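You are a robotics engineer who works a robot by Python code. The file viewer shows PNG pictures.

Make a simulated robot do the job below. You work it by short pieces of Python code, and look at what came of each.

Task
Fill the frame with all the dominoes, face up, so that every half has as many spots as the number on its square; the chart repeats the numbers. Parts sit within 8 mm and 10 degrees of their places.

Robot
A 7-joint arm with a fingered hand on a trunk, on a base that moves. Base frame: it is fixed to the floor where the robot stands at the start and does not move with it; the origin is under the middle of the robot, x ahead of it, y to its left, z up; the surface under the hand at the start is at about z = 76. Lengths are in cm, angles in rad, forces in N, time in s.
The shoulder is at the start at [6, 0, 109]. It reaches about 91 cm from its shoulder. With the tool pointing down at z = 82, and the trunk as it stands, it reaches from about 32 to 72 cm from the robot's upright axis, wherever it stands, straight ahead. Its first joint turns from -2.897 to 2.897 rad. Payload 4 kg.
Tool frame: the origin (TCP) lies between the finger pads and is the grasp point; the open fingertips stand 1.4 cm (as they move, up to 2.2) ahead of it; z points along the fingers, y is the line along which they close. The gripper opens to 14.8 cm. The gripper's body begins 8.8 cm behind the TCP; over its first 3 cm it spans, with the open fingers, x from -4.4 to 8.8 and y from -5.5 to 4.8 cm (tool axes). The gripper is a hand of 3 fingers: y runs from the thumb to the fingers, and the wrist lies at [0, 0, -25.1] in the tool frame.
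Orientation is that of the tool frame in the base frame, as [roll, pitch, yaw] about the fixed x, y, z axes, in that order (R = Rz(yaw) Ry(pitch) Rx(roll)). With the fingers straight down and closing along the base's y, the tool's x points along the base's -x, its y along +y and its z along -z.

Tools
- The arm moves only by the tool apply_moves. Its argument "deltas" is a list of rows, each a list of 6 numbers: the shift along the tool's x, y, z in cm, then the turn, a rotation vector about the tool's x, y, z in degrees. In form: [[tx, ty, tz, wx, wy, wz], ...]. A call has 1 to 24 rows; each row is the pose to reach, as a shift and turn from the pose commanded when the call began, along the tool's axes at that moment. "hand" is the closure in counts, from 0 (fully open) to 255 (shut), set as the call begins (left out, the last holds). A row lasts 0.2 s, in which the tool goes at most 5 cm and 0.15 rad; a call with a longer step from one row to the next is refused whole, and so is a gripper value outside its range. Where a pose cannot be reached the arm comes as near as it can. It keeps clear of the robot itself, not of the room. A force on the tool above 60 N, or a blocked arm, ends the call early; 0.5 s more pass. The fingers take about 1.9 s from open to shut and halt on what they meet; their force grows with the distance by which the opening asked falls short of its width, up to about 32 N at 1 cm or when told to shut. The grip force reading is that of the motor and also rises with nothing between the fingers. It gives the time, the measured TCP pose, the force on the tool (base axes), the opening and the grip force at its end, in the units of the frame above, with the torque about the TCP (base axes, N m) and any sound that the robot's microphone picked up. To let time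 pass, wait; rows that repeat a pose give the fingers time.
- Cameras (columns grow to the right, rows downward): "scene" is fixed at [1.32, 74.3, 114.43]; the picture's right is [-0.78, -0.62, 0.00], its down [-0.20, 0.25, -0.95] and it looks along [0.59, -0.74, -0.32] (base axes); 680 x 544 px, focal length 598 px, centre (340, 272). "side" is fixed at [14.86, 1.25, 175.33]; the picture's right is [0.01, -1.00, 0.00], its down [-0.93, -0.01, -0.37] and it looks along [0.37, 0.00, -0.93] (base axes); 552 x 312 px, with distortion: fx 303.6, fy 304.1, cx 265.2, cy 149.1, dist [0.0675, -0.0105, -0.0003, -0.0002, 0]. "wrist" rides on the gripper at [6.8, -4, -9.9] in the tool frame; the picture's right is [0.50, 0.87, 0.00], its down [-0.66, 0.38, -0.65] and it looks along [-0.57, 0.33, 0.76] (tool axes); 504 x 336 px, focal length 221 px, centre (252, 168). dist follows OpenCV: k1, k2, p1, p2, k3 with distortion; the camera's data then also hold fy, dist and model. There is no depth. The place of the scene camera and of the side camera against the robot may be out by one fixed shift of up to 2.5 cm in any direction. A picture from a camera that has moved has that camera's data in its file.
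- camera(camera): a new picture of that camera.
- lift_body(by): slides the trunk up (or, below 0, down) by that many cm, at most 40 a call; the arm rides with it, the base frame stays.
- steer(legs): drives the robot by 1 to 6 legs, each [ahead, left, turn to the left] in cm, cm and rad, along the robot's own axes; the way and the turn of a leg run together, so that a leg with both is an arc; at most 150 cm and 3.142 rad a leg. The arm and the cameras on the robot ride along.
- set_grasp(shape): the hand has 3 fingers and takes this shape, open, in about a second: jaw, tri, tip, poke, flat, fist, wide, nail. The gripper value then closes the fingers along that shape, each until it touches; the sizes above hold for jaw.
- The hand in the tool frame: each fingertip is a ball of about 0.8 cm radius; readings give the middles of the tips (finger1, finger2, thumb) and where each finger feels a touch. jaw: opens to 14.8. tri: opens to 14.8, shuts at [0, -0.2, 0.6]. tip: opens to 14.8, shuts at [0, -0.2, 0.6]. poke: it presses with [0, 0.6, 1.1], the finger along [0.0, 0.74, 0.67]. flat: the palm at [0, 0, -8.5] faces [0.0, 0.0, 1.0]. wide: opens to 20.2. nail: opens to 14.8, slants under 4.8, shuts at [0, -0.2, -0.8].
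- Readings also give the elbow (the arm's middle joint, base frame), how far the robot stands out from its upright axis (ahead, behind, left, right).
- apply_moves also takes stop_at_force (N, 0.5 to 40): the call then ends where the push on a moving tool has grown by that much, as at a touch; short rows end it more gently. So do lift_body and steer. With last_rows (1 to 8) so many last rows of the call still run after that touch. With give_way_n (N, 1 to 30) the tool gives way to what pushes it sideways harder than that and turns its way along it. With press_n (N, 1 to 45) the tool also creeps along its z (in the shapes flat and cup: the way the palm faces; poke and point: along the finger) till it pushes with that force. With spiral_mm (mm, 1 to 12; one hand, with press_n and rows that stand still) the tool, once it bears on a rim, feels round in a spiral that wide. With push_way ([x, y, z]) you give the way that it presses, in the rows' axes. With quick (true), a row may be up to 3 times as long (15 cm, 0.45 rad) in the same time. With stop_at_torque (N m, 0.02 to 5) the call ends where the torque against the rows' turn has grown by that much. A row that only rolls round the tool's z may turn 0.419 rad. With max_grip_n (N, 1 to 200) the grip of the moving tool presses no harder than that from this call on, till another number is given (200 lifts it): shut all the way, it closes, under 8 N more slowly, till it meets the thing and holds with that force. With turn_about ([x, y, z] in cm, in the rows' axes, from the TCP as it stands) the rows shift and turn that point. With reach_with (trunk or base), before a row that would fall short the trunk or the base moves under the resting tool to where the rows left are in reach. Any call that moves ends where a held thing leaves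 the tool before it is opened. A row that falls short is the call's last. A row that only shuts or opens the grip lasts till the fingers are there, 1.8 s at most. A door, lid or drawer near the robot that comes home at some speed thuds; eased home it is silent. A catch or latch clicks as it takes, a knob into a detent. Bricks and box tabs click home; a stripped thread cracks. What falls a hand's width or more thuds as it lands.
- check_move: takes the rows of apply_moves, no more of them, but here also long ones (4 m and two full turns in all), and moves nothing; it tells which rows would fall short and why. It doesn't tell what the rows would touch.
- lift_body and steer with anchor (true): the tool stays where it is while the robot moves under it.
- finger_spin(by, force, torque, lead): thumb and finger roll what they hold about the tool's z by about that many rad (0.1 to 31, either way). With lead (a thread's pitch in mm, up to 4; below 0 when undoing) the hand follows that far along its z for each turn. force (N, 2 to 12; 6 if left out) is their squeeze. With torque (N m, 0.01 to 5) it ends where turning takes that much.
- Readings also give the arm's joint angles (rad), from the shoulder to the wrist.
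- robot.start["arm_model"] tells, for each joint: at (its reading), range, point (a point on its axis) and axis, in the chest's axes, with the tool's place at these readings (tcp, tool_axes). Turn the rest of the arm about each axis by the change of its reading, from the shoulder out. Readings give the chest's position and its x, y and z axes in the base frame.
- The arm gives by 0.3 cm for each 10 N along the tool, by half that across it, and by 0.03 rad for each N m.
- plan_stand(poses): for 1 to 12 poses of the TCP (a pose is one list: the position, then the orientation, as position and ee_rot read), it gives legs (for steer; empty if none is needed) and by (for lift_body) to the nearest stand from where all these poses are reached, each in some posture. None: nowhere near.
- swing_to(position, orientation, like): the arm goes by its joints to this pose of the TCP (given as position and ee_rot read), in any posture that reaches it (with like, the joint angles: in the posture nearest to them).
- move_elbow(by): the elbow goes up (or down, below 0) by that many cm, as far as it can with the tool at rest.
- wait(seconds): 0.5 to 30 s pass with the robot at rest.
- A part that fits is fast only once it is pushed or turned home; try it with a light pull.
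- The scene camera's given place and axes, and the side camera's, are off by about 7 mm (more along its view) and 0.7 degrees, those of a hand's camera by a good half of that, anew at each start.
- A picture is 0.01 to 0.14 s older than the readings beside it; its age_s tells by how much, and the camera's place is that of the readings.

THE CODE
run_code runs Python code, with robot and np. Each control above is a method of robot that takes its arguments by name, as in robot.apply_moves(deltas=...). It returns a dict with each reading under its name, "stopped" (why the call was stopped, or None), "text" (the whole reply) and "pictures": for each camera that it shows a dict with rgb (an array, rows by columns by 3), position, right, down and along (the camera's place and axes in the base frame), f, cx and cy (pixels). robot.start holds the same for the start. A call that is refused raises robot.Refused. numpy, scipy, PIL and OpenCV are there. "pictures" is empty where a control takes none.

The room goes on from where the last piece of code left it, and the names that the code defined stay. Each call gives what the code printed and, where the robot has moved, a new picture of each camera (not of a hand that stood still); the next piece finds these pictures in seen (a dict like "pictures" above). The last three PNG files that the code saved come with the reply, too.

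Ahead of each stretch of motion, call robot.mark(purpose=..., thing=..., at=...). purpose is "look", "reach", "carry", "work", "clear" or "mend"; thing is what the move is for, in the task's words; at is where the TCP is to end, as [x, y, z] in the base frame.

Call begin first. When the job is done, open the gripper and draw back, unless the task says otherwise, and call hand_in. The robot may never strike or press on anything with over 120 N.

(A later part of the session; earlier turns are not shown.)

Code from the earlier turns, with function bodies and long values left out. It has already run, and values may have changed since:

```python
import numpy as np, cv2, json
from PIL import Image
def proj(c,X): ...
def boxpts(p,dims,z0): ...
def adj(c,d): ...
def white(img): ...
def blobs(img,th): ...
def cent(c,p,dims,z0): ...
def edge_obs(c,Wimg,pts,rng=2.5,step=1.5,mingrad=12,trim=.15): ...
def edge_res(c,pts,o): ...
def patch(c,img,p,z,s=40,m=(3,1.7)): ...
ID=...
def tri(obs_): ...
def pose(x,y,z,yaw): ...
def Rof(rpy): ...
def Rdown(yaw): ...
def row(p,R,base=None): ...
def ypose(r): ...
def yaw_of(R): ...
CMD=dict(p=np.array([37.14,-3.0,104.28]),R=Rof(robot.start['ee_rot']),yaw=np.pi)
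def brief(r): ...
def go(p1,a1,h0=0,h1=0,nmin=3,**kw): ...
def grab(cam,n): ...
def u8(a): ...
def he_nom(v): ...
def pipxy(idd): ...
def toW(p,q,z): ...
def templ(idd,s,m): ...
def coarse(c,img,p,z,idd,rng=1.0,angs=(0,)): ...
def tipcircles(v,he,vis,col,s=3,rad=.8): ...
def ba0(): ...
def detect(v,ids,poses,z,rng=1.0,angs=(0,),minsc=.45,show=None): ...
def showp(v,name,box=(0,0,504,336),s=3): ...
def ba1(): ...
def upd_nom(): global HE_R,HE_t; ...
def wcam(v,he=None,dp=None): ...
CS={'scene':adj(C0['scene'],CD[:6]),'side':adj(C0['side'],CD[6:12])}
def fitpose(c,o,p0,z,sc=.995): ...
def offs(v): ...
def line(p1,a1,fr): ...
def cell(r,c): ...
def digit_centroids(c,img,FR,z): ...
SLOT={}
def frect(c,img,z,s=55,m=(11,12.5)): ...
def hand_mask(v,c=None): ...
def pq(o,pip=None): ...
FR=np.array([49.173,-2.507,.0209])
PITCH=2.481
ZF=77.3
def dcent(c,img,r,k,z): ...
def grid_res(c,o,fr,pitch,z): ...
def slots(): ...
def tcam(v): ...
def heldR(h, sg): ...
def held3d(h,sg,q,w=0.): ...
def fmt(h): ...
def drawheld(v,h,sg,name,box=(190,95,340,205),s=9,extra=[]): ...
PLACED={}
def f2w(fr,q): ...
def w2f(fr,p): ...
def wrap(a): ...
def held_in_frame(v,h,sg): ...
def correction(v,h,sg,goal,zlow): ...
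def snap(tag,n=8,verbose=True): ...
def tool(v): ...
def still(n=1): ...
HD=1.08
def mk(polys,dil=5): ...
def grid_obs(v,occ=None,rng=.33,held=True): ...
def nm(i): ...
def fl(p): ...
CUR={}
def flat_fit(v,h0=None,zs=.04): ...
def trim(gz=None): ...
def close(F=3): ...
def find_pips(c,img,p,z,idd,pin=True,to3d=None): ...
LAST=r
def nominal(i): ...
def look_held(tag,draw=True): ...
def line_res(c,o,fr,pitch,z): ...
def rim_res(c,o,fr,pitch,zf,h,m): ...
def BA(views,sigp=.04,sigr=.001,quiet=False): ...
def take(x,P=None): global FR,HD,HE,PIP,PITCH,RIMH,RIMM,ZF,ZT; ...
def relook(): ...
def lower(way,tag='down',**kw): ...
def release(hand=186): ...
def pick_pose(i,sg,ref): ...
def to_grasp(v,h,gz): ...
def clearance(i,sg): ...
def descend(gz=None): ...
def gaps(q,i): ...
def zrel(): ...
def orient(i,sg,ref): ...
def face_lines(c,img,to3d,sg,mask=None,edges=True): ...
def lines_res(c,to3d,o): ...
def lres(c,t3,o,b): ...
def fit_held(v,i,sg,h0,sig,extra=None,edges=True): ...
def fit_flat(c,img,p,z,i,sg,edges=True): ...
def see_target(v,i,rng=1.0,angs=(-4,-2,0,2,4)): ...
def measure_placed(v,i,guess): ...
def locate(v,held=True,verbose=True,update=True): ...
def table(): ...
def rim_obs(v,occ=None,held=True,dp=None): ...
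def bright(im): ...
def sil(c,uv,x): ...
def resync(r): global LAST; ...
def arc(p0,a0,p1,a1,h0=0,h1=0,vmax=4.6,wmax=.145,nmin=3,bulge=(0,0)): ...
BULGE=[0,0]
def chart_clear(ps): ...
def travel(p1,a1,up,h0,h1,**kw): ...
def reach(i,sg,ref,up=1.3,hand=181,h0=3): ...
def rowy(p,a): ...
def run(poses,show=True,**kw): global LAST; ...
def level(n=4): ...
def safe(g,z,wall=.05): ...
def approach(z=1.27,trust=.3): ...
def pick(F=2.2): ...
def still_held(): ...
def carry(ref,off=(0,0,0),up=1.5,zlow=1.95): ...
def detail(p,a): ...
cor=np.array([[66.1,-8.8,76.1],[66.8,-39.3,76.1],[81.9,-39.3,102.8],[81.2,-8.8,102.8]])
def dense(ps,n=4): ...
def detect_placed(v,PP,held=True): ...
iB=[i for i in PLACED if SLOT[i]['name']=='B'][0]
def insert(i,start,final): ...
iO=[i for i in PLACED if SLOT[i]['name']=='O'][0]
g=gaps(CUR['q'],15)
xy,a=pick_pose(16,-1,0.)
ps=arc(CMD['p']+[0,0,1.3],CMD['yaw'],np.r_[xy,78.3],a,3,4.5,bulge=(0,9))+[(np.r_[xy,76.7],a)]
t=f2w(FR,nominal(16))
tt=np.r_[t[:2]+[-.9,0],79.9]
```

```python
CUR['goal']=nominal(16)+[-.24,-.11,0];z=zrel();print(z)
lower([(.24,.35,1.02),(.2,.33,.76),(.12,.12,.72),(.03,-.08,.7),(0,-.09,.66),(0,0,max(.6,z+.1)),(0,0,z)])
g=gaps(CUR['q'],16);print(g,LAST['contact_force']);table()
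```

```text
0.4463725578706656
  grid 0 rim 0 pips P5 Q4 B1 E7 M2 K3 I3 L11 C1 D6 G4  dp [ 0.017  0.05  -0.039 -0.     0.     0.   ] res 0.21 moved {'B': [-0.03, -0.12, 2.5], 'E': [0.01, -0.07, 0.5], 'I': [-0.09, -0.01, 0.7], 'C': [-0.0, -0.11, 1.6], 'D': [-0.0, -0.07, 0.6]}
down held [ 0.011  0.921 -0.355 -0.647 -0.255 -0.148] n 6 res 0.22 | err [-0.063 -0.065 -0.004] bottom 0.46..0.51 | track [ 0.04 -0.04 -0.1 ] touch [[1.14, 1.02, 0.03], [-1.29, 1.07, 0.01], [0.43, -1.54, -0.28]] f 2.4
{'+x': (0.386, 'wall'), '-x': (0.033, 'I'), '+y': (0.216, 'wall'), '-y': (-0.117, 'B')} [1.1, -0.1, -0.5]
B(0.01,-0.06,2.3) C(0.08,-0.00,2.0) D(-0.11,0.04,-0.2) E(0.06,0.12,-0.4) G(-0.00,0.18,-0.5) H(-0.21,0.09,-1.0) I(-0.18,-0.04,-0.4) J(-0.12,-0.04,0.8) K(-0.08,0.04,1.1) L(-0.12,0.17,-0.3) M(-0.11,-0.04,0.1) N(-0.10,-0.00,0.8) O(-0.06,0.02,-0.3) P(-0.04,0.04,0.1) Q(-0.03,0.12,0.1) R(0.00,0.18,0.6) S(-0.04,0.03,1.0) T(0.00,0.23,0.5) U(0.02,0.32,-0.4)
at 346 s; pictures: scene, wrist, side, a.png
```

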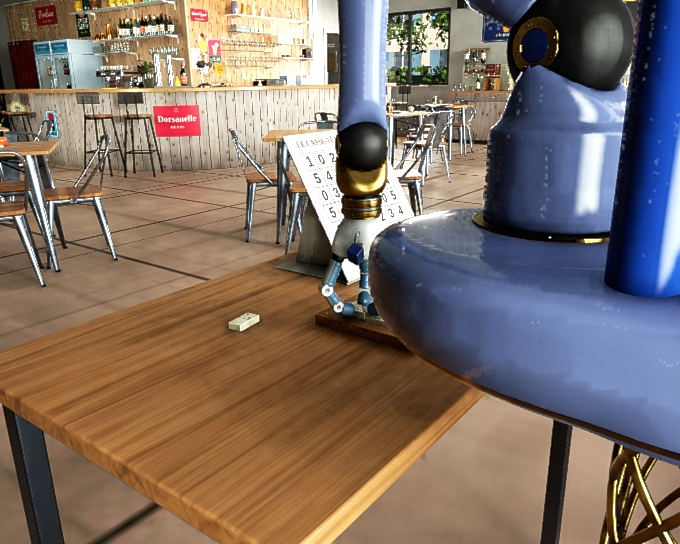

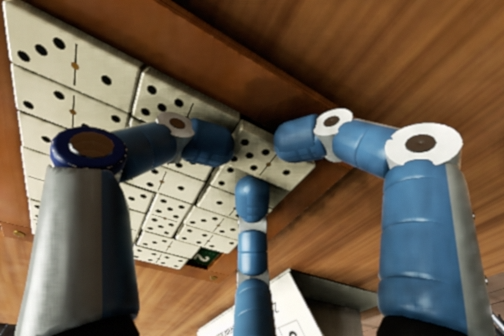

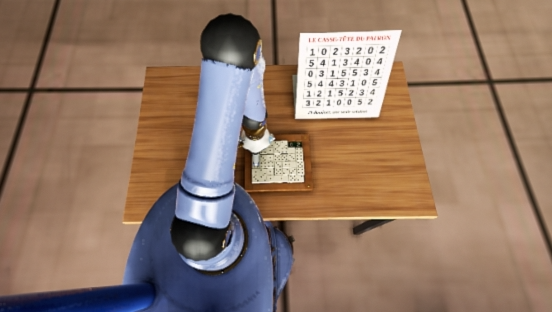

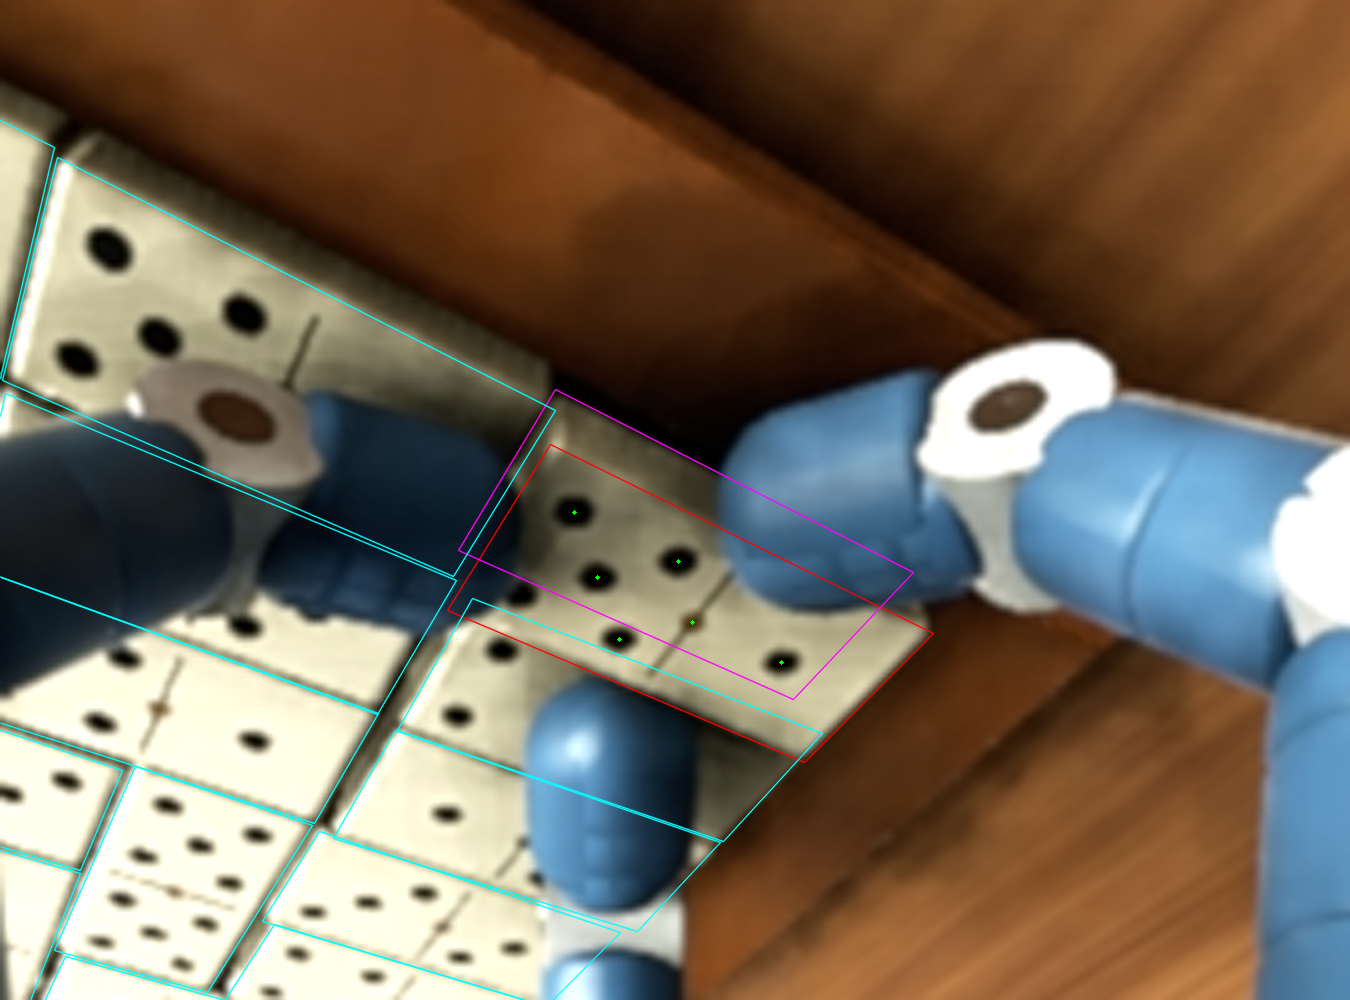

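```python
PLACED[iB]=nominal(iB)+[.03,-.11,0.];PLACED[18]=nominal(18)+[.07,-.04,0.]
d=release();table()
for sg,ref,pl in((-1,190,181),(1,10,1)):
    xy,a=pick_pose(9,sg,np.radians(ref));ps=arc(CMD['p']+[0,0,1.3],CMD['yaw'],np.r_[xy,78.3],a,3,4.5)+[(np.r_[xy,76.8],a)]
    t=f2w(FR,nominal(9));tt=np.r_[t[:2]+[0,.94*sg],79.9];p2=arc(np.r_[xy,78.3],a,tt,np.radians(pl),4,3.5)+[(tt-[0,0,1.5],np.radians(pl))]
    al=ps+p2;sub=[al[k] for k in np.linspace(0,len(al)-1,24).round().astype(int)]
    print(sg,xy,np.degrees(a),len(ps),len(p2),chart_clear(dense(al)),robot.check_move(deltas=[rowy(p,a) for p,a in sub])['text'][:200])
print(SLOT[9],ID[9])
```

```text
grid 0 rim 0 pips P5 Q3 B3 E7 M3 N1 K5 J1 I2 L11 C1 D6 G4  dp [ 0.024  0.039 -0.04  -0.     0.001  0.   ] res 0.21 moved {}
released A domino 1-5 off nominal [-0.32  -0.189 -0.531] n 7 res 0.18 | free fit: dz 0.00 tilt [-0.4 -0.1] | w 3.89 touch None t 347.1 []
A(-0.32,-0.19,-0.5) B(0.03,-0.12,-0.0) C(0.07,-0.04,0.0) D(-0.11,0.04,-0.2) E(0.06,0.12,-0.3) G(-0.00,0.18,-0.5) H(-0.21,0.09,-1.0) I(-0.18,-0.04,-0.4) J(-0.12,-0.04,0.8) K(-0.07,0.05,0.9) L(-0.12,0.17,-0.4) M(-0.11,-0.03,0.1) N(-0.10,-0.00,0.8) O(-0.06,0.02,-0.3) P(-0.04,0.04,0.1) Q(-0.03,0.12,0.1) R(0.00,0.18,0.6) S(-0.04,0.03,1.0) T(0.00,0.23,0.5) U(0.02,0.32,-0.4)
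-1 [67.5810245  14.85497352] 189.59053137121347 15 9 6.148533731798514 every row is in reach
fingertips at the last pose, as now bent (base frame): [[53.1, -8.1, 79.1], [57.9, -8.0, 79.0], [55.5, -12.2, 79.1]]
1 [67.2678056  16.70869786] 9.590531371213466 13 9 6.070592895357885 every row is in reach
fingertips at the last pose, as now bent (base frame): [[57.9, -8.9, 79.1], [53.1, -9.0, 79.0], [55.4, -4.7, 79.2]]
{'name': 'F', 'c': array([ 6.20762309, -6.20762309]), 'ang': np.float64(-1.5707963267948966), 'cells': ((0, 5), (0, 6))} (0, 2)
at 347 s; pictures: scene, wrist, side, b.png
```

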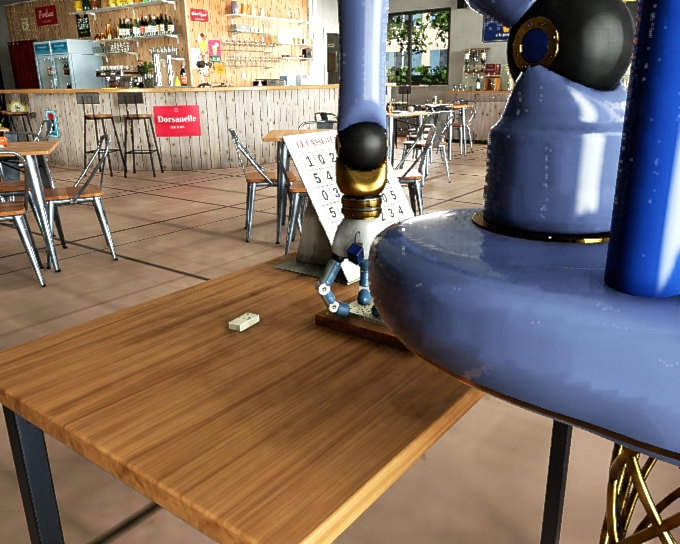

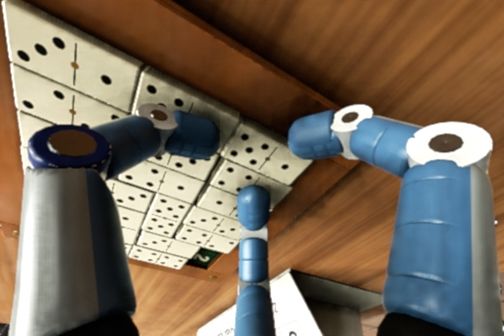

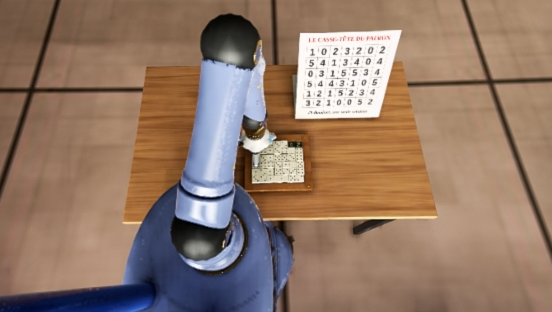

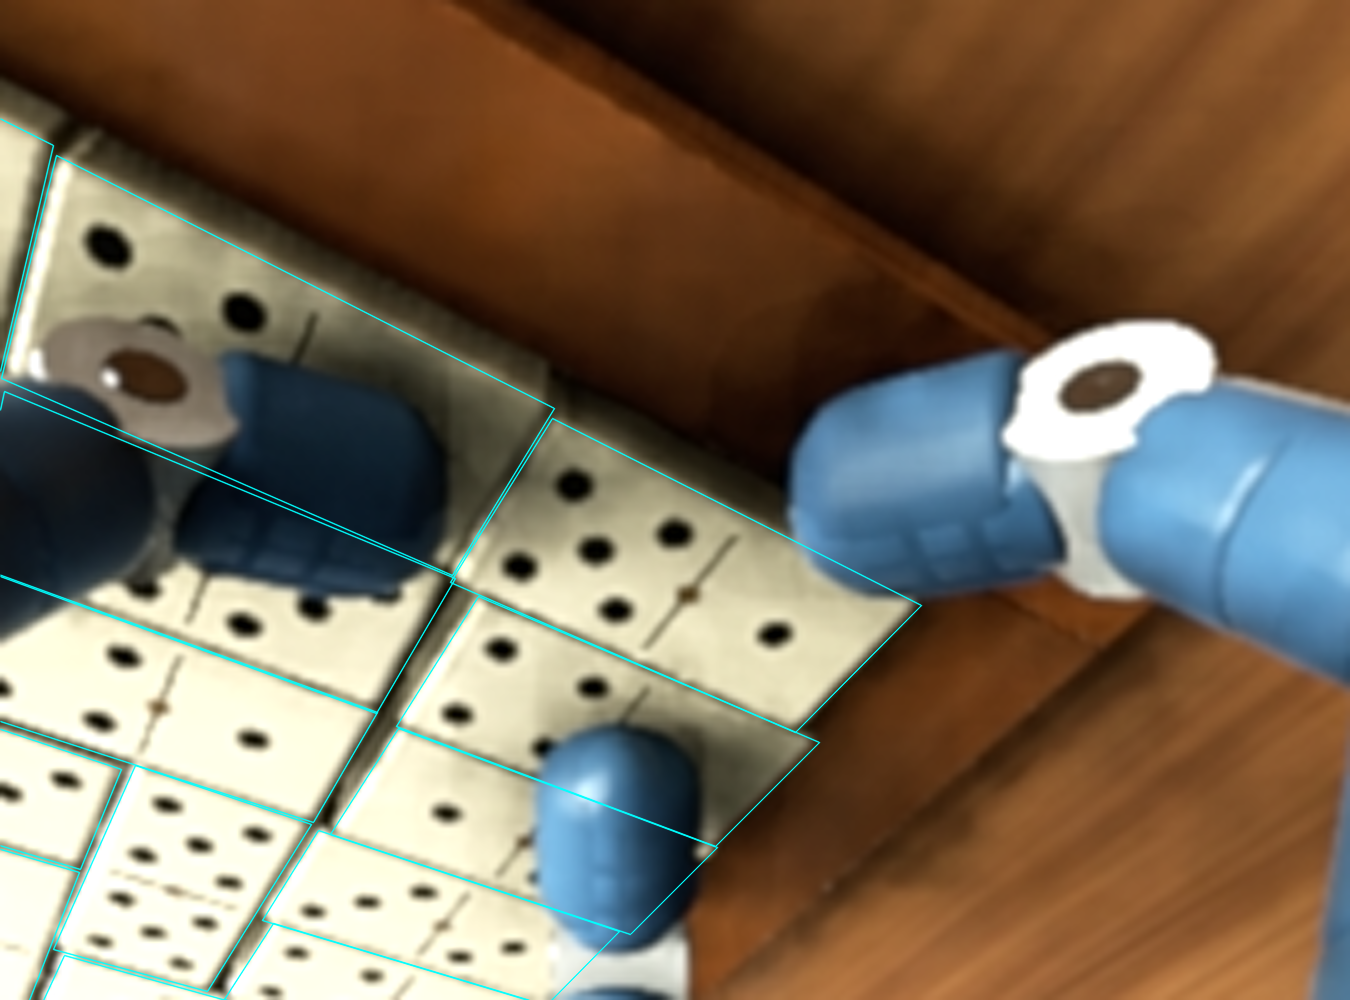

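```python
if reach(9,-1,190) and pick():
    if carry(181,(.17,-.04,0)):
        approach();print(gaps(CUR['q'],9));table()
```

```text
hover domino 0-2 score 0.50 pips 3 of 3 err 0.10 shift [ 0.     0.081 -0.003] track [ 0.13  0.08 -0.14] q [0.058, 0.955, 0.103, 1.773, -0.199, 0.422, -1.55] [-58.4, 0.6]
low [-0.079  0.895 -0.341  0.222  0.096 -0.092] n 3 res 0.08 z by reading -0.35 track [-0.09  0.02 -0.07] F [0.0, -0.3, 0.9] None
{'stopped': 'stopped in row 1: the held thing left the tool; the commanded pose is now the measured one', 'time_s': 353.6, 'position': [67.38, 14.93, 76.83], 'ee_rot': [3.138, 0.0, -2.98], 'contact_force': [0.0, -0.5, 0.0], 'grip_width': 2.53, 'grasp_force': 2.0, 'fingertips': [[1.79, 0.81, -0.77], [-1.9, 0.97, -0.73], [-0.03, -2.0, -0.89]]}
['mean force: [0.17, -0.02, 0.15]', 'touch: [[1.16, 1.12, -0.06], [-1.23, 1.02, 0.04], [-0.42, -1.55, -0.21]]', 'joint angles: [0.052, 0.99, 0.098, 1.765, -0.204, 0.396, -1.543]', "joints allow a turn about the tool's z of: [5.585, -2.094]", 'stopped in row 1: the held thing left the tool; the commanded pose is now the measured one']
grip [-0.066  0.971 -0.345  0.148  0.051  2.134] res 0.10 w 2.53 f 2.0 tips [[1.79, 0.81, -0.77], [-1.9, 0.97, -0.73], [-0.03, -2.0, -0.89]] touch [[1.16, 1.12, -0.06], [-1.23, 1.02, 0.04], [-0.42, -1.55, -0.21]] mean F [0.17, -0.02, 0.15] t 353.6
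  grid 0 rim 0 pips S1 E1 O1 M5 N2 K3 J3 L5 C3 D3 G3 H9  dp [ 0.077  0.067 -0.094  0.    -0.001  0.001] res 0.22 moved {}
over held [-0.064  0.963 -0.371  0.391  0.164  2.026] n 2 res 0.09 | err [ 0.101 -0.213  0.144] bottom 1.89..1.93 | track [ 0.15 -0.2  -0.16] touch [[1.13, 1.09, -0.15], [-1.26, 1.15, -0.04], [-0.48, -1.46, -0.24]] f 2.0
  grid 0 rim 0 pips S1 E1 O1 M3 N2 K2 J2 L3 C2 D4 G3 H8  dp [ 0.051  0.016 -0.018  0.    -0.     0.001] res 0.18 moved {}
near held [-0.063  0.963 -0.373  0.178  0.233  1.927] n 2 res 0.05 | err [ 0.157 -0.027  0.247] bottom 1.21..1.24 | track [ 0.24 -0.08 -0.19] touch [[1.05, 1.07, -0.11], [-1.33, 1.09, -0.01], [-0.58, -1.46, -0.11]] f 2.2
{'+x': (-0.295, 'wall'), '-x': (0.429, 'G'), '+y': (0.291, 'E'), '-y': (0.011, 'wall')}
A(-0.32,-0.19,-0.5) B(0.03,-0.12,-0.0) C(0.07,-0.05,-0.1) D(-0.11,0.04,-0.2) E(0.06,0.12,-0.3) G(0.00,0.18,-0.6) H(-0.21,0.10,-1.0) I(-0.18,-0.04,-0.4) J(-0.12,-0.04,0.8) K(-0.07,0.05,0.9) L(-0.12,0.17,-0.3) M(-0.11,-0.03,0.1) N(-0.10,-0.00,0.7) O(-0.06,0.02,-0.3) P(-0.04,0.04,0.1) Q(-0.03,0.12,0.1) R(0.00,0.18,0.6) S(-0.04,0.03,1.0) T(0.00,0.23,0.5) U(0.02,0.32,-0.4)
at 357 s; pictures: scene, wrist, side, b.png, a.png
```

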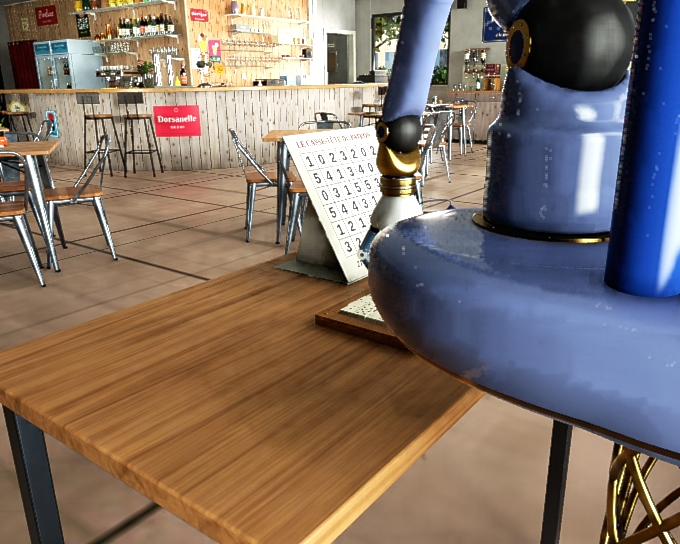

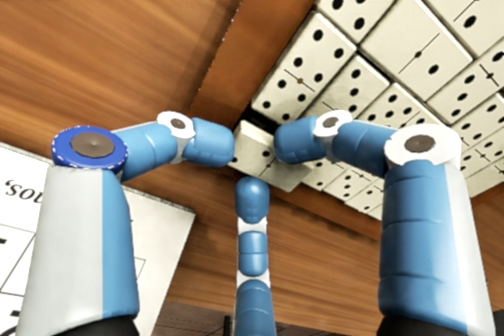

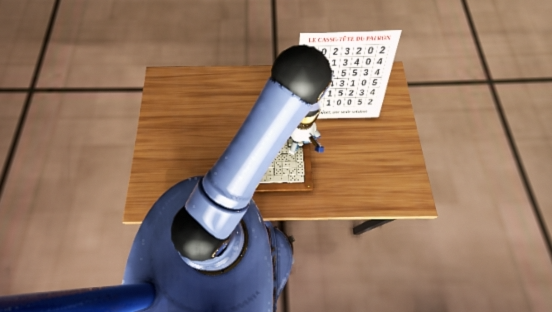

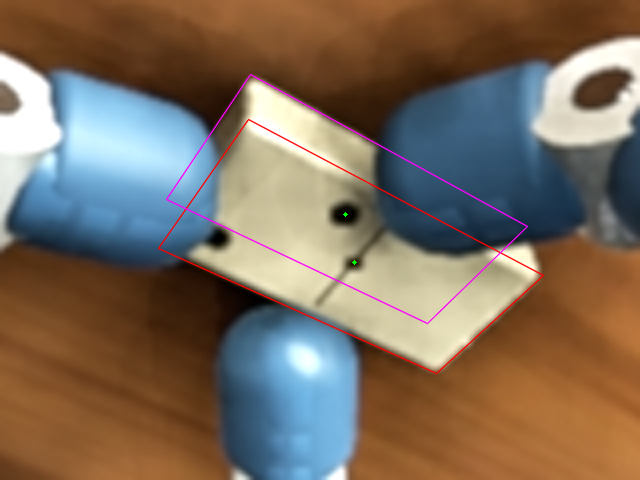

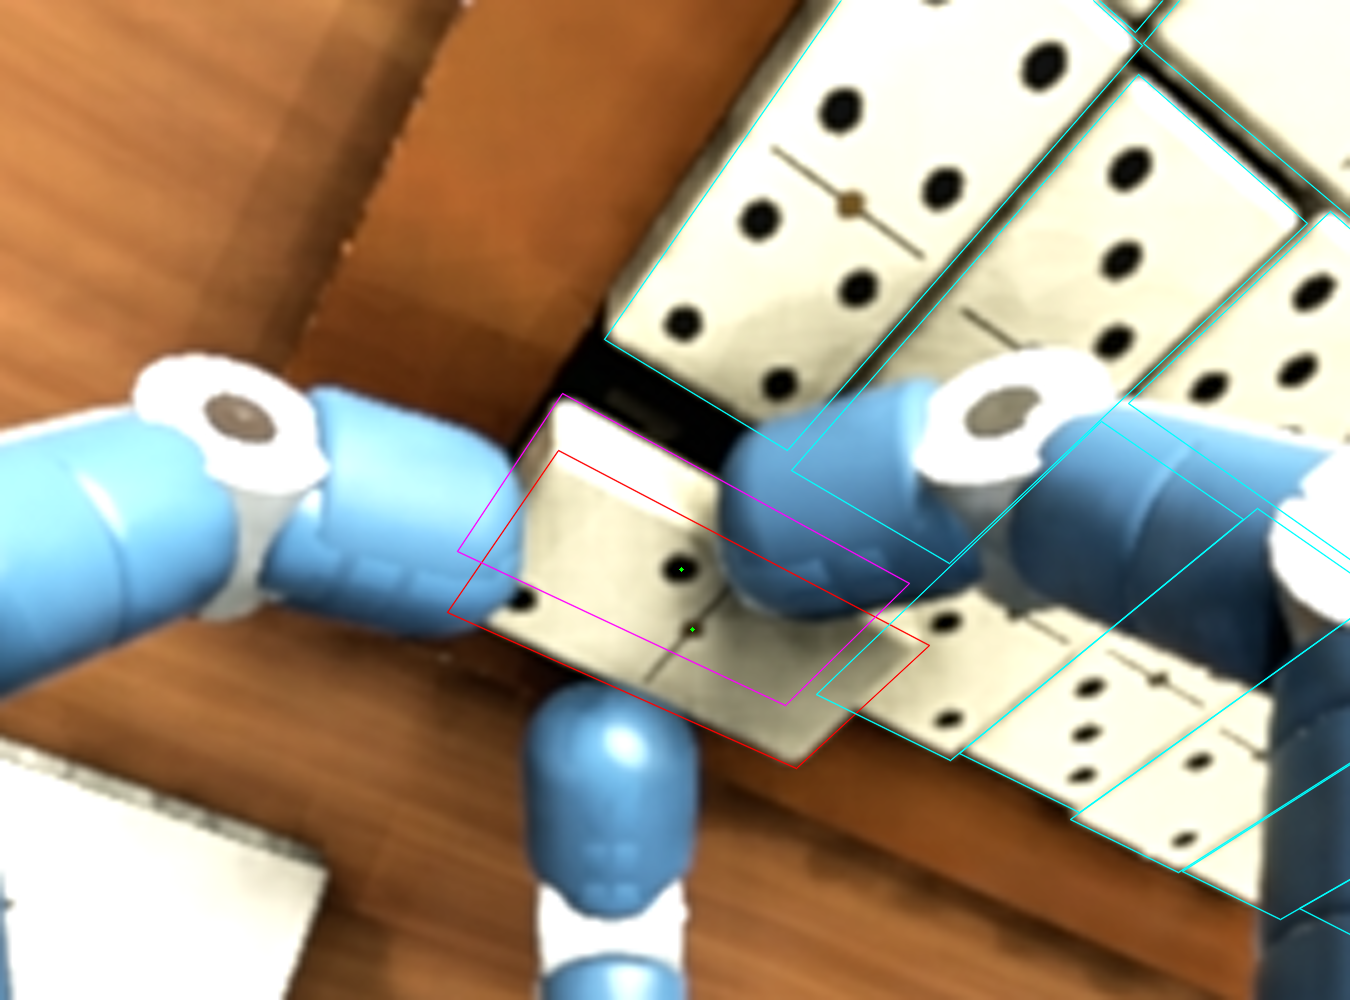

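```python
g,z=insert(9,(.2,0),(-.14,.08));table()
```

```text
grid 0 rim 0 pips S1 E3 O1 M3 N2 K1 J2 L2 C3 D5 G2 H8  dp [ 0.004  0.03  -0.    -0.     0.     0.002] res 0.22 moved {}
down held [-0.064  0.963 -0.375  0.201  0.016  2.079] n 2 res 0.06 | err [ 0.01   0.041 -0.4  ] bottom 0.57..0.59 | track [ 0.24 -0.04 -0.12] touch [[1.06, 1.08, -0.05], [-1.33, 1.15, 0.02], [-0.52, -1.52, -0.17]] f 2.5
zrel 0.50 {'+x': (0.154, 'wall'), '-x': (-0.004, 'G'), '+y': (0.112, 'E'), '-y': (0.195, 'wall')} F [-0.1, -0.7, 1.0]
A(-0.32,-0.19,-0.5) B(0.03,-0.12,-0.0) C(0.08,-0.05,-0.1) D(-0.11,0.04,-0.2) E(0.06,0.12,-0.2) G(0.00,0.19,-0.6) H(-0.21,0.10,-1.0) I(-0.18,-0.04,-0.4) J(-0.12,-0.04,0.8) K(-0.07,0.05,0.9) L(-0.12,0.16,-0.3) M(-0.11,-0.03,0.1) N(-0.10,-0.00,0.5) O(-0.06,0.02,-0.3) P(-0.04,0.04,0.1) Q(-0.03,0.12,0.1) R(0.00,0.18,0.6) S(-0.04,0.03,1.0) T(0.00,0.23,0.5) U(0.02,0.32,-0.4)
at 359 s; pictures: scene, wrist, side, a.png
```

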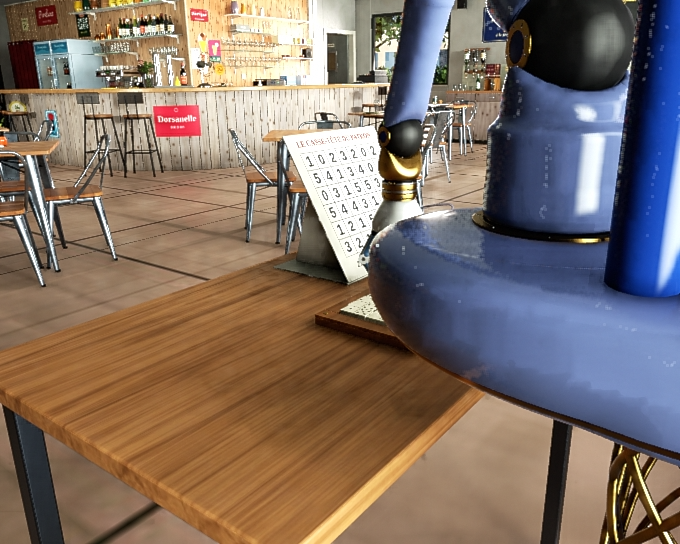

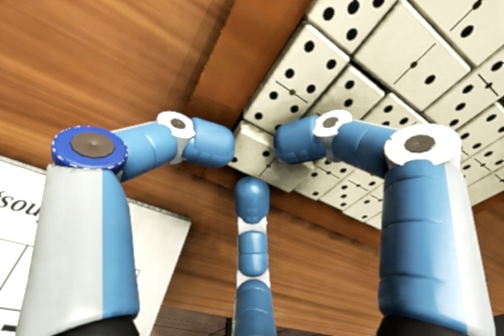

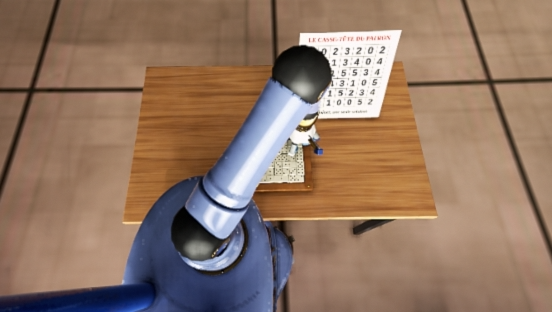

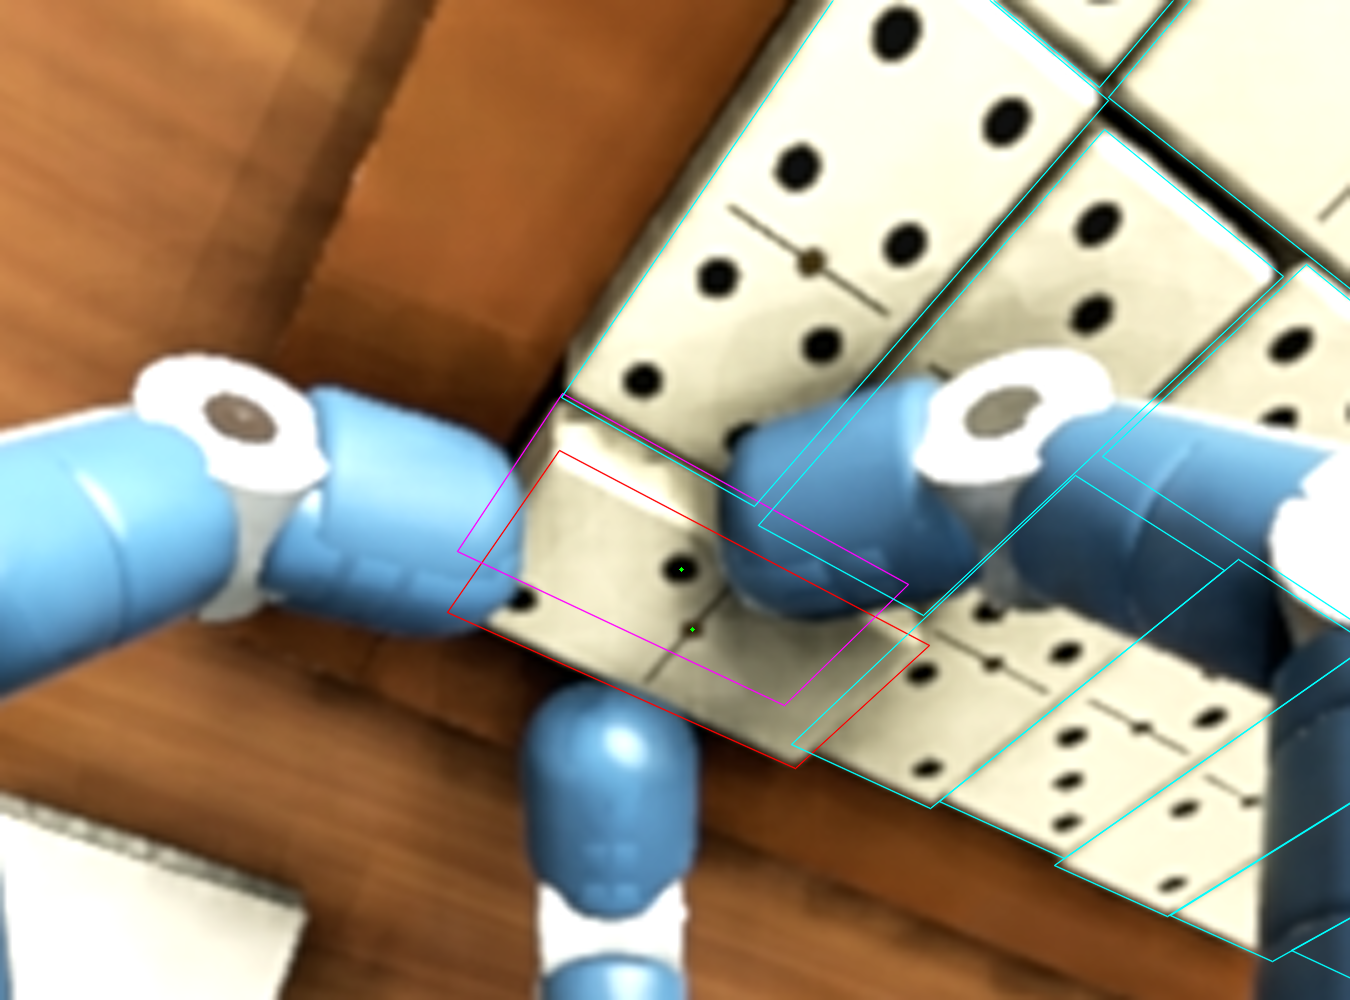

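```python
lower([(-.02,.02,.48),(-.02,.02,.46)]);g=gaps(CUR['q'],9);print(g,LAST['contact_force'])
if safe(g,.42,wall=.08): release();table()
```

```text
grid 0 rim 0 pips S1 E3 O1 M3 N2 K1 J2 L1 C3 D5 G2 H8  dp [-0.017  0.066 -0.067 -0.     0.     0.001] res 0.21 moved {'G': [-0.07, -0.0, 0.3]}
down held [-0.066  0.963 -0.374  0.283 -0.134  2.153] n 2 res 0.03 | err [-0.053  0.102  0.015] bottom 0.41..0.44 | track [ 0.2   0.04 -0.17] touch [[1.14, 1.1, -0.15], [-1.25, 1.08, 0.02], [-0.48, -1.53, -0.2]] f 1.9
{'+x': (0.234, 'wall'), '-x': (-0.012, 'G'), '+y': (0.054, 'E'), '-y': (0.264, 'wall')} [0.6, -0.3, 0.9]
  grid 0 rim 0 pips S1 E5 O1 M2 N2 C4 D6 G1 H9  dp [-0.012  0.069 -0.065 -0.     0.001  0.001] res 0.18 moved {}
released F domino 0-2 off nominal [-0.192  0.104 -0.131] n 3 res 0.09 | free fit: dz 0.03 tilt [-0.1  0.2] | w 3.82 touch None t 360.5 []
A(-0.32,-0.19,-0.5) B(0.03,-0.12,-0.0) C(0.08,-0.05,-0.1) D(-0.10,0.04,-0.2) E(0.07,0.12,-0.2) F(-0.19,0.10,-0.1) G(-0.06,0.18,-0.3) H(-0.21,0.10,-1.0) I(-0.18,-0.04,-0.4) J(-0.12,-0.04,0.8) K(-0.07,0.05,0.9) L(-0.12,0.16,-0.3) M(-0.11,-0.03,0.1) N(-0.10,-0.00,0.4) O(-0.06,0.02,-0.3) P(-0.04,0.04,0.1) Q(-0.03,0.12,0.1) R(0.00,0.18,0.6) S(-0.04,0.03,1.0) T(0.00,0.23,0.5) U(0.02,0.32,-0.4)
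at 360 s; pictures: scene, wrist, side, a.png, b.png
```

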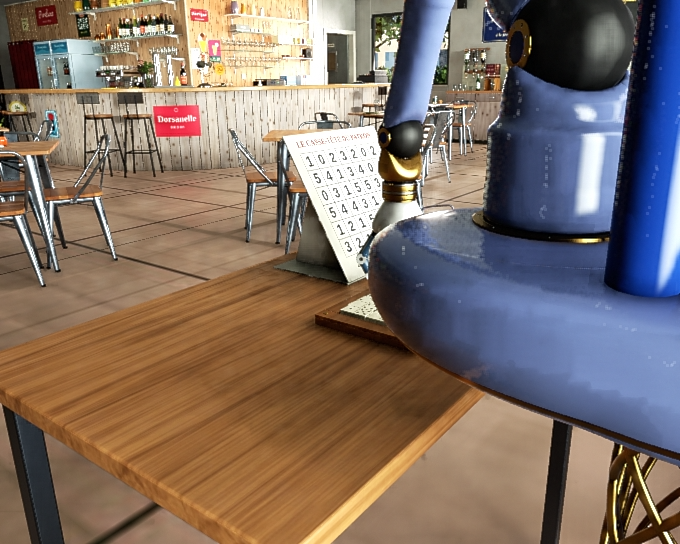

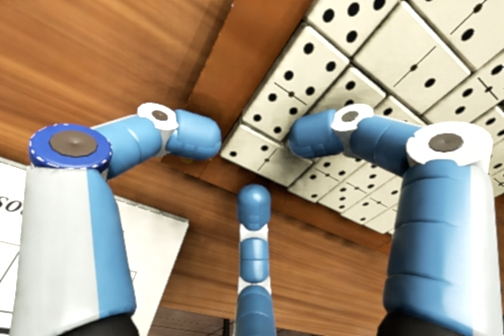

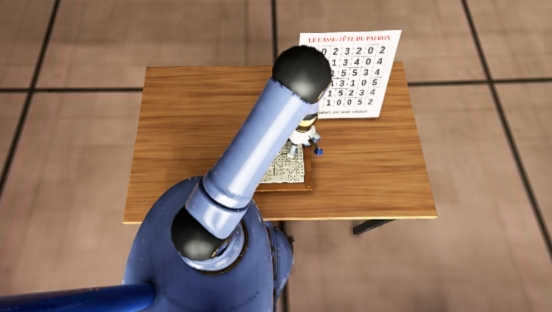

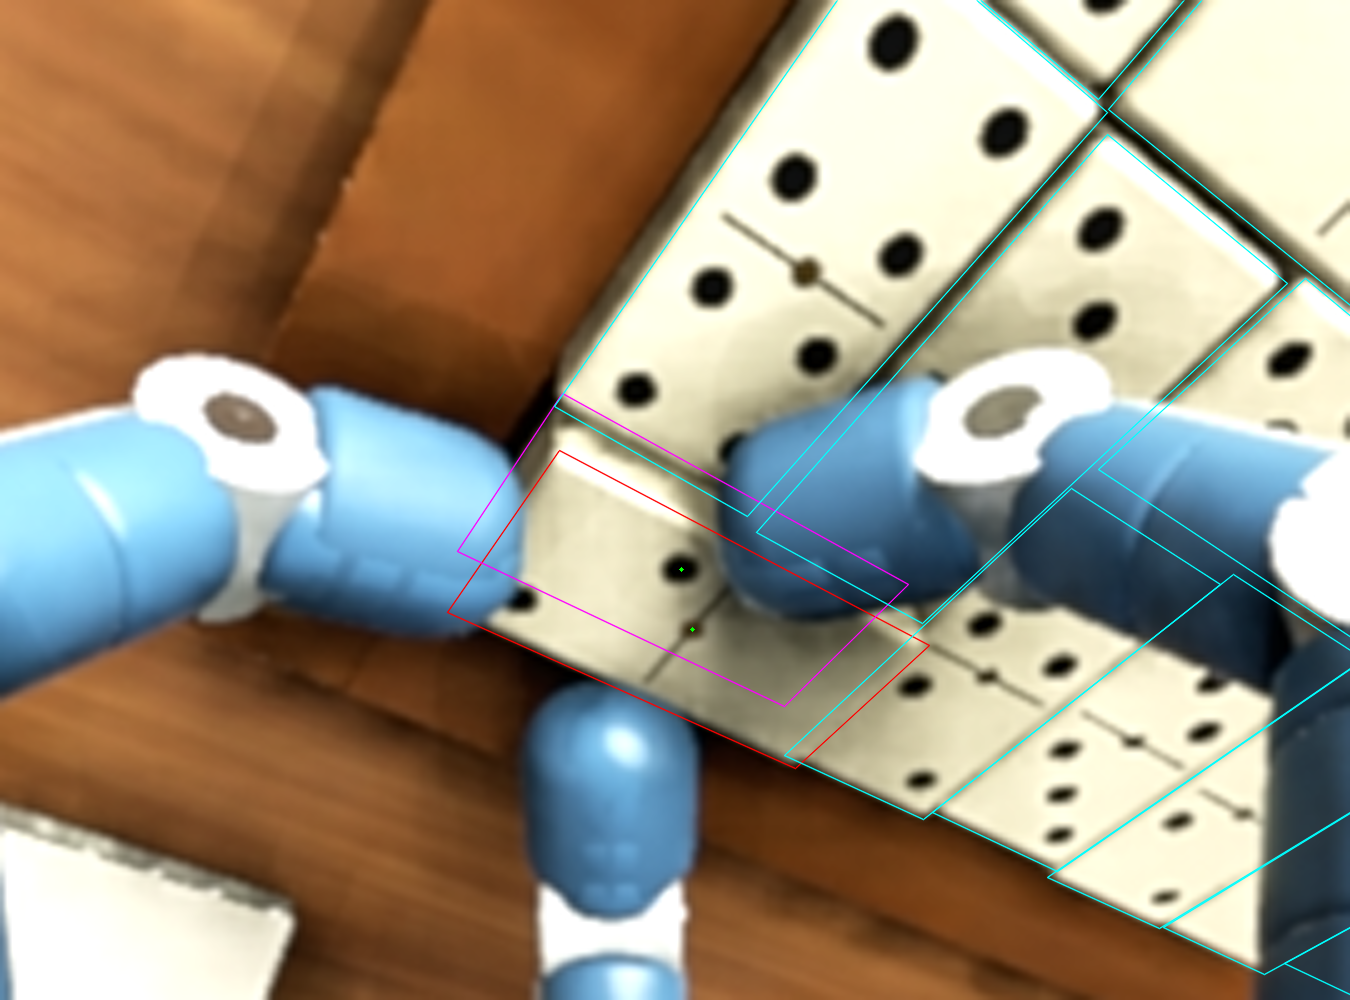

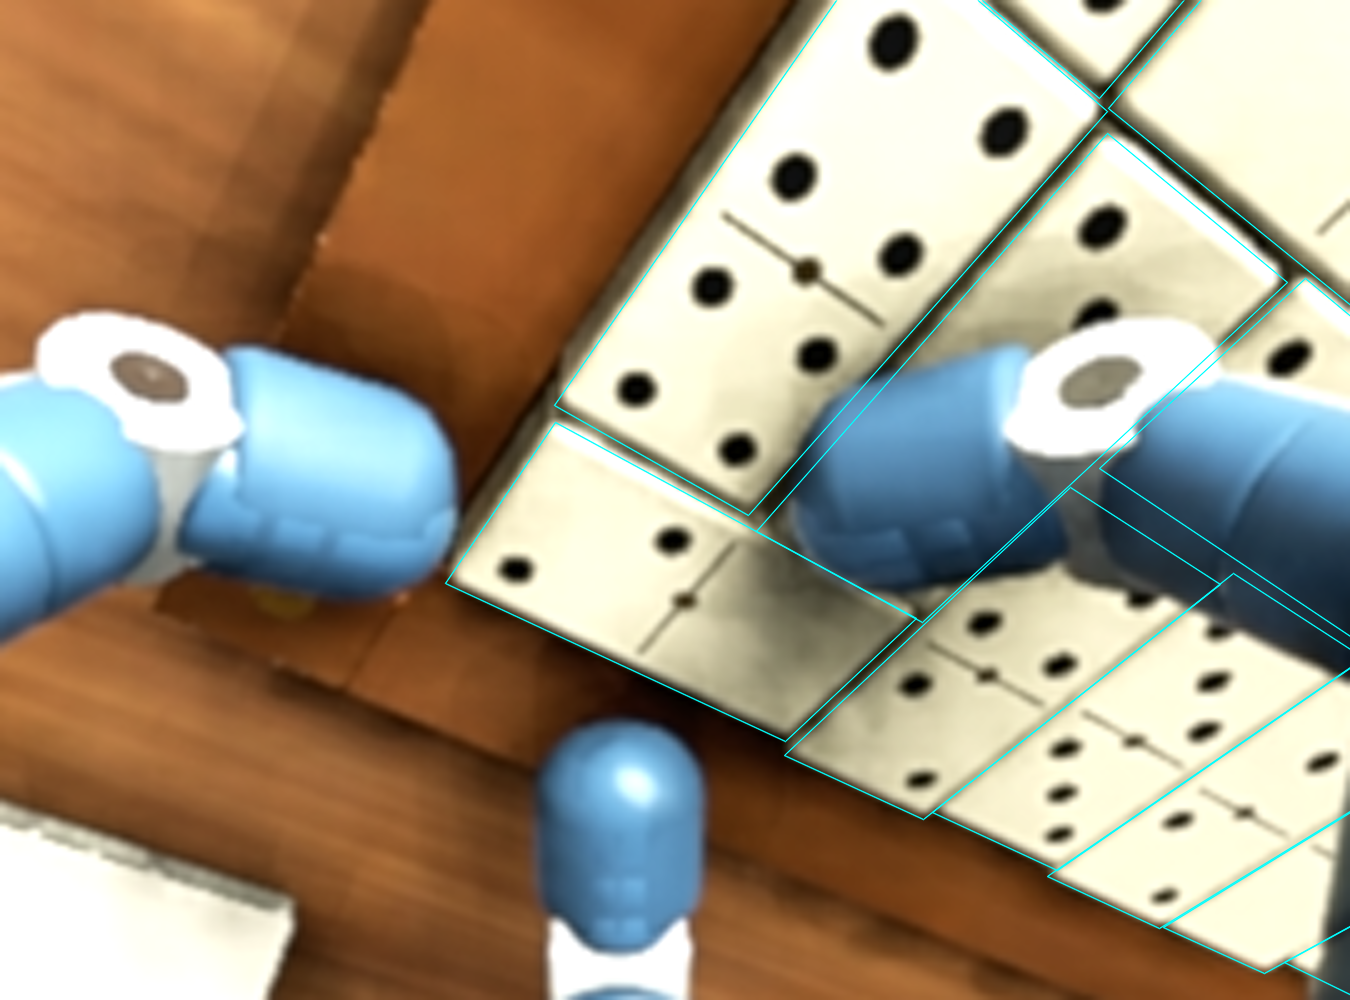

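```python
p0=CMD['p'].copy();a0=CMD['yaw'];end=np.array([48.,-6.,94.])
p1=[(p0+[0,0,.5],a0),(p0+[0,0,1.6],a0),(p0+[0,0,3.2],a0)]
p2=arc(p0+[0,0,3.2],a0,end,a0,4,0,vmax=3.)
ck=robot.check_move(deltas=[rowy(p,a) for p,a in p1+p2])['text'];print(ck,chart_clear(p1+p2))
if ck.startswith('every'):
    robot.mark(purpose='clear',thing='dominoes in the frame',at=fl(end))
    r=run(p1,show=False)
    if not r['stopped']: r=run(p2,hand=0)
```

```text
every row is in reach
fingertips at the last pose, as now bent (base frame): [[45.6, -4.8, 94.7], [50.5, -4.5, 94.7], [48.3, -8.8, 94.7]] 6.966196658482715
{'stopped': None, 'time_s': 363.4, 'position': [48.11, -6.15, 93.66], 'ee_rot': [-3.141, -0.001, -3.076], 'contact_force': [0.1, -0.5, -0.1], 'grip_width': 14.83, 'grasp_force': 0.0, 'fingertips': [[7.15, 4.08, 0.59], [-7.27, 4.09, 0.56], [-0.02, -8.14, 0.6]]}
['joint angles: [0.901, 0.34, 0.283, 2.316, -0.195, 0.506, -2.096]', "joints allow a turn about the tool's z of: [6.283, -1.745]"]
at 363 s; pictures: scene, wrist, side
```

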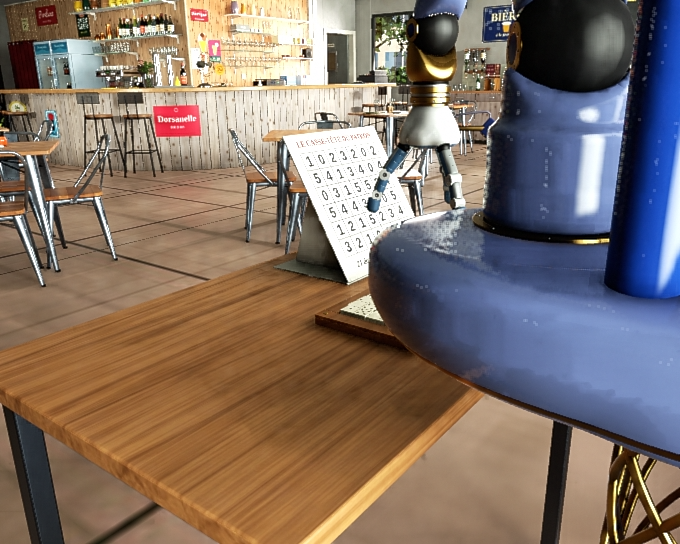

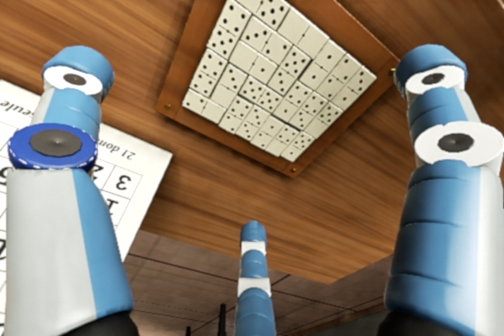

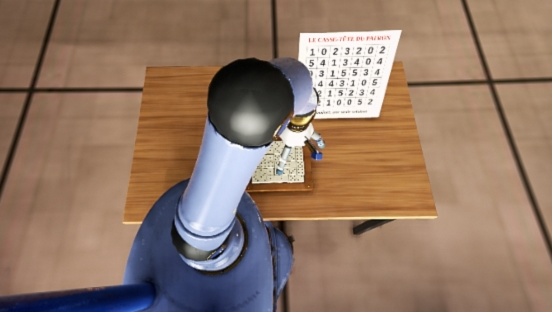

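```python
v=snap('final');c=wcam(v,None,np.zeros(6))
S=55;W=int(20*S);H=int(18*S)
yy,xx=np.meshgrid(10-(np.arange(W)+.5)/S,9-(np.arange(H)+.5)/S)
ca,sa=np.cos(FR[2]),np.sin(FR[2])
P=np.c_[(FR[0]+ca*xx-sa*yy).ravel(),(FR[1]+sa*xx+ca*yy).ravel(),np.full(xx.size,ZF+HD)]
uv=proj(c,P).reshape(H,W,2).astype(np.float32)
top=u8(cv2.remap(v['img'].astype(np.float32),uv[...,0],uv[...,1],cv2.INTER_CUBIC)).copy()
NUM=[[1,0,2,3,2,0,2],[5,4,1,3,4,0,4],[0,3,1,5,5,3,4],[5,4,4,3,1,0,5],[1,2,1,5,2,3,4],[3,2,1,0,0,5,2]]
for r_ in range(6):
    for c_ in range(7):
        x=(2.5-r_)*PITCH;y=(3-c_)*PITCH;px=int((10-y)*S);py=int((9-x)*S)
        cv2.putText(top,str(NUM[r_][c_]),(px-8,py-30),cv2.FONT_HERSHEY_SIMPLEX,.75,(255,0,0),2,cv2.LINE_AA)
Image.fromarray(top).save('a.png')
im=robot.camera(camera='side')['pictures']['side']['rgb'];x0,y0,x1,y1=230,20,420,200;s=6
vis=cv2.resize(im[y0:y1,x0:x1],None,fx=s,fy=s,interpolation=cv2.INTER_CUBIC)
cv2.polylines(vis,[((proj(CS['side'],cor)+.5-[x0,y0])*s).astype(np.int32)],True,(255,0,0),1,cv2.LINE_AA)
Image.fromarray(vis).save('b.png')
D=np.array([PLACED[i]-nominal(i) for i in PLACED]);print(len(PLACED),'max offset cm',np.linalg.norm(D[:,:2],axis=1).max().round(2),'max turn',np.degrees(np.abs(wrap(D[:,2]))).max().round(1))
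```

```text
21 max offset cm 0.37 max turn 1.0
at 363 s; pictures: a.png, b.png
```

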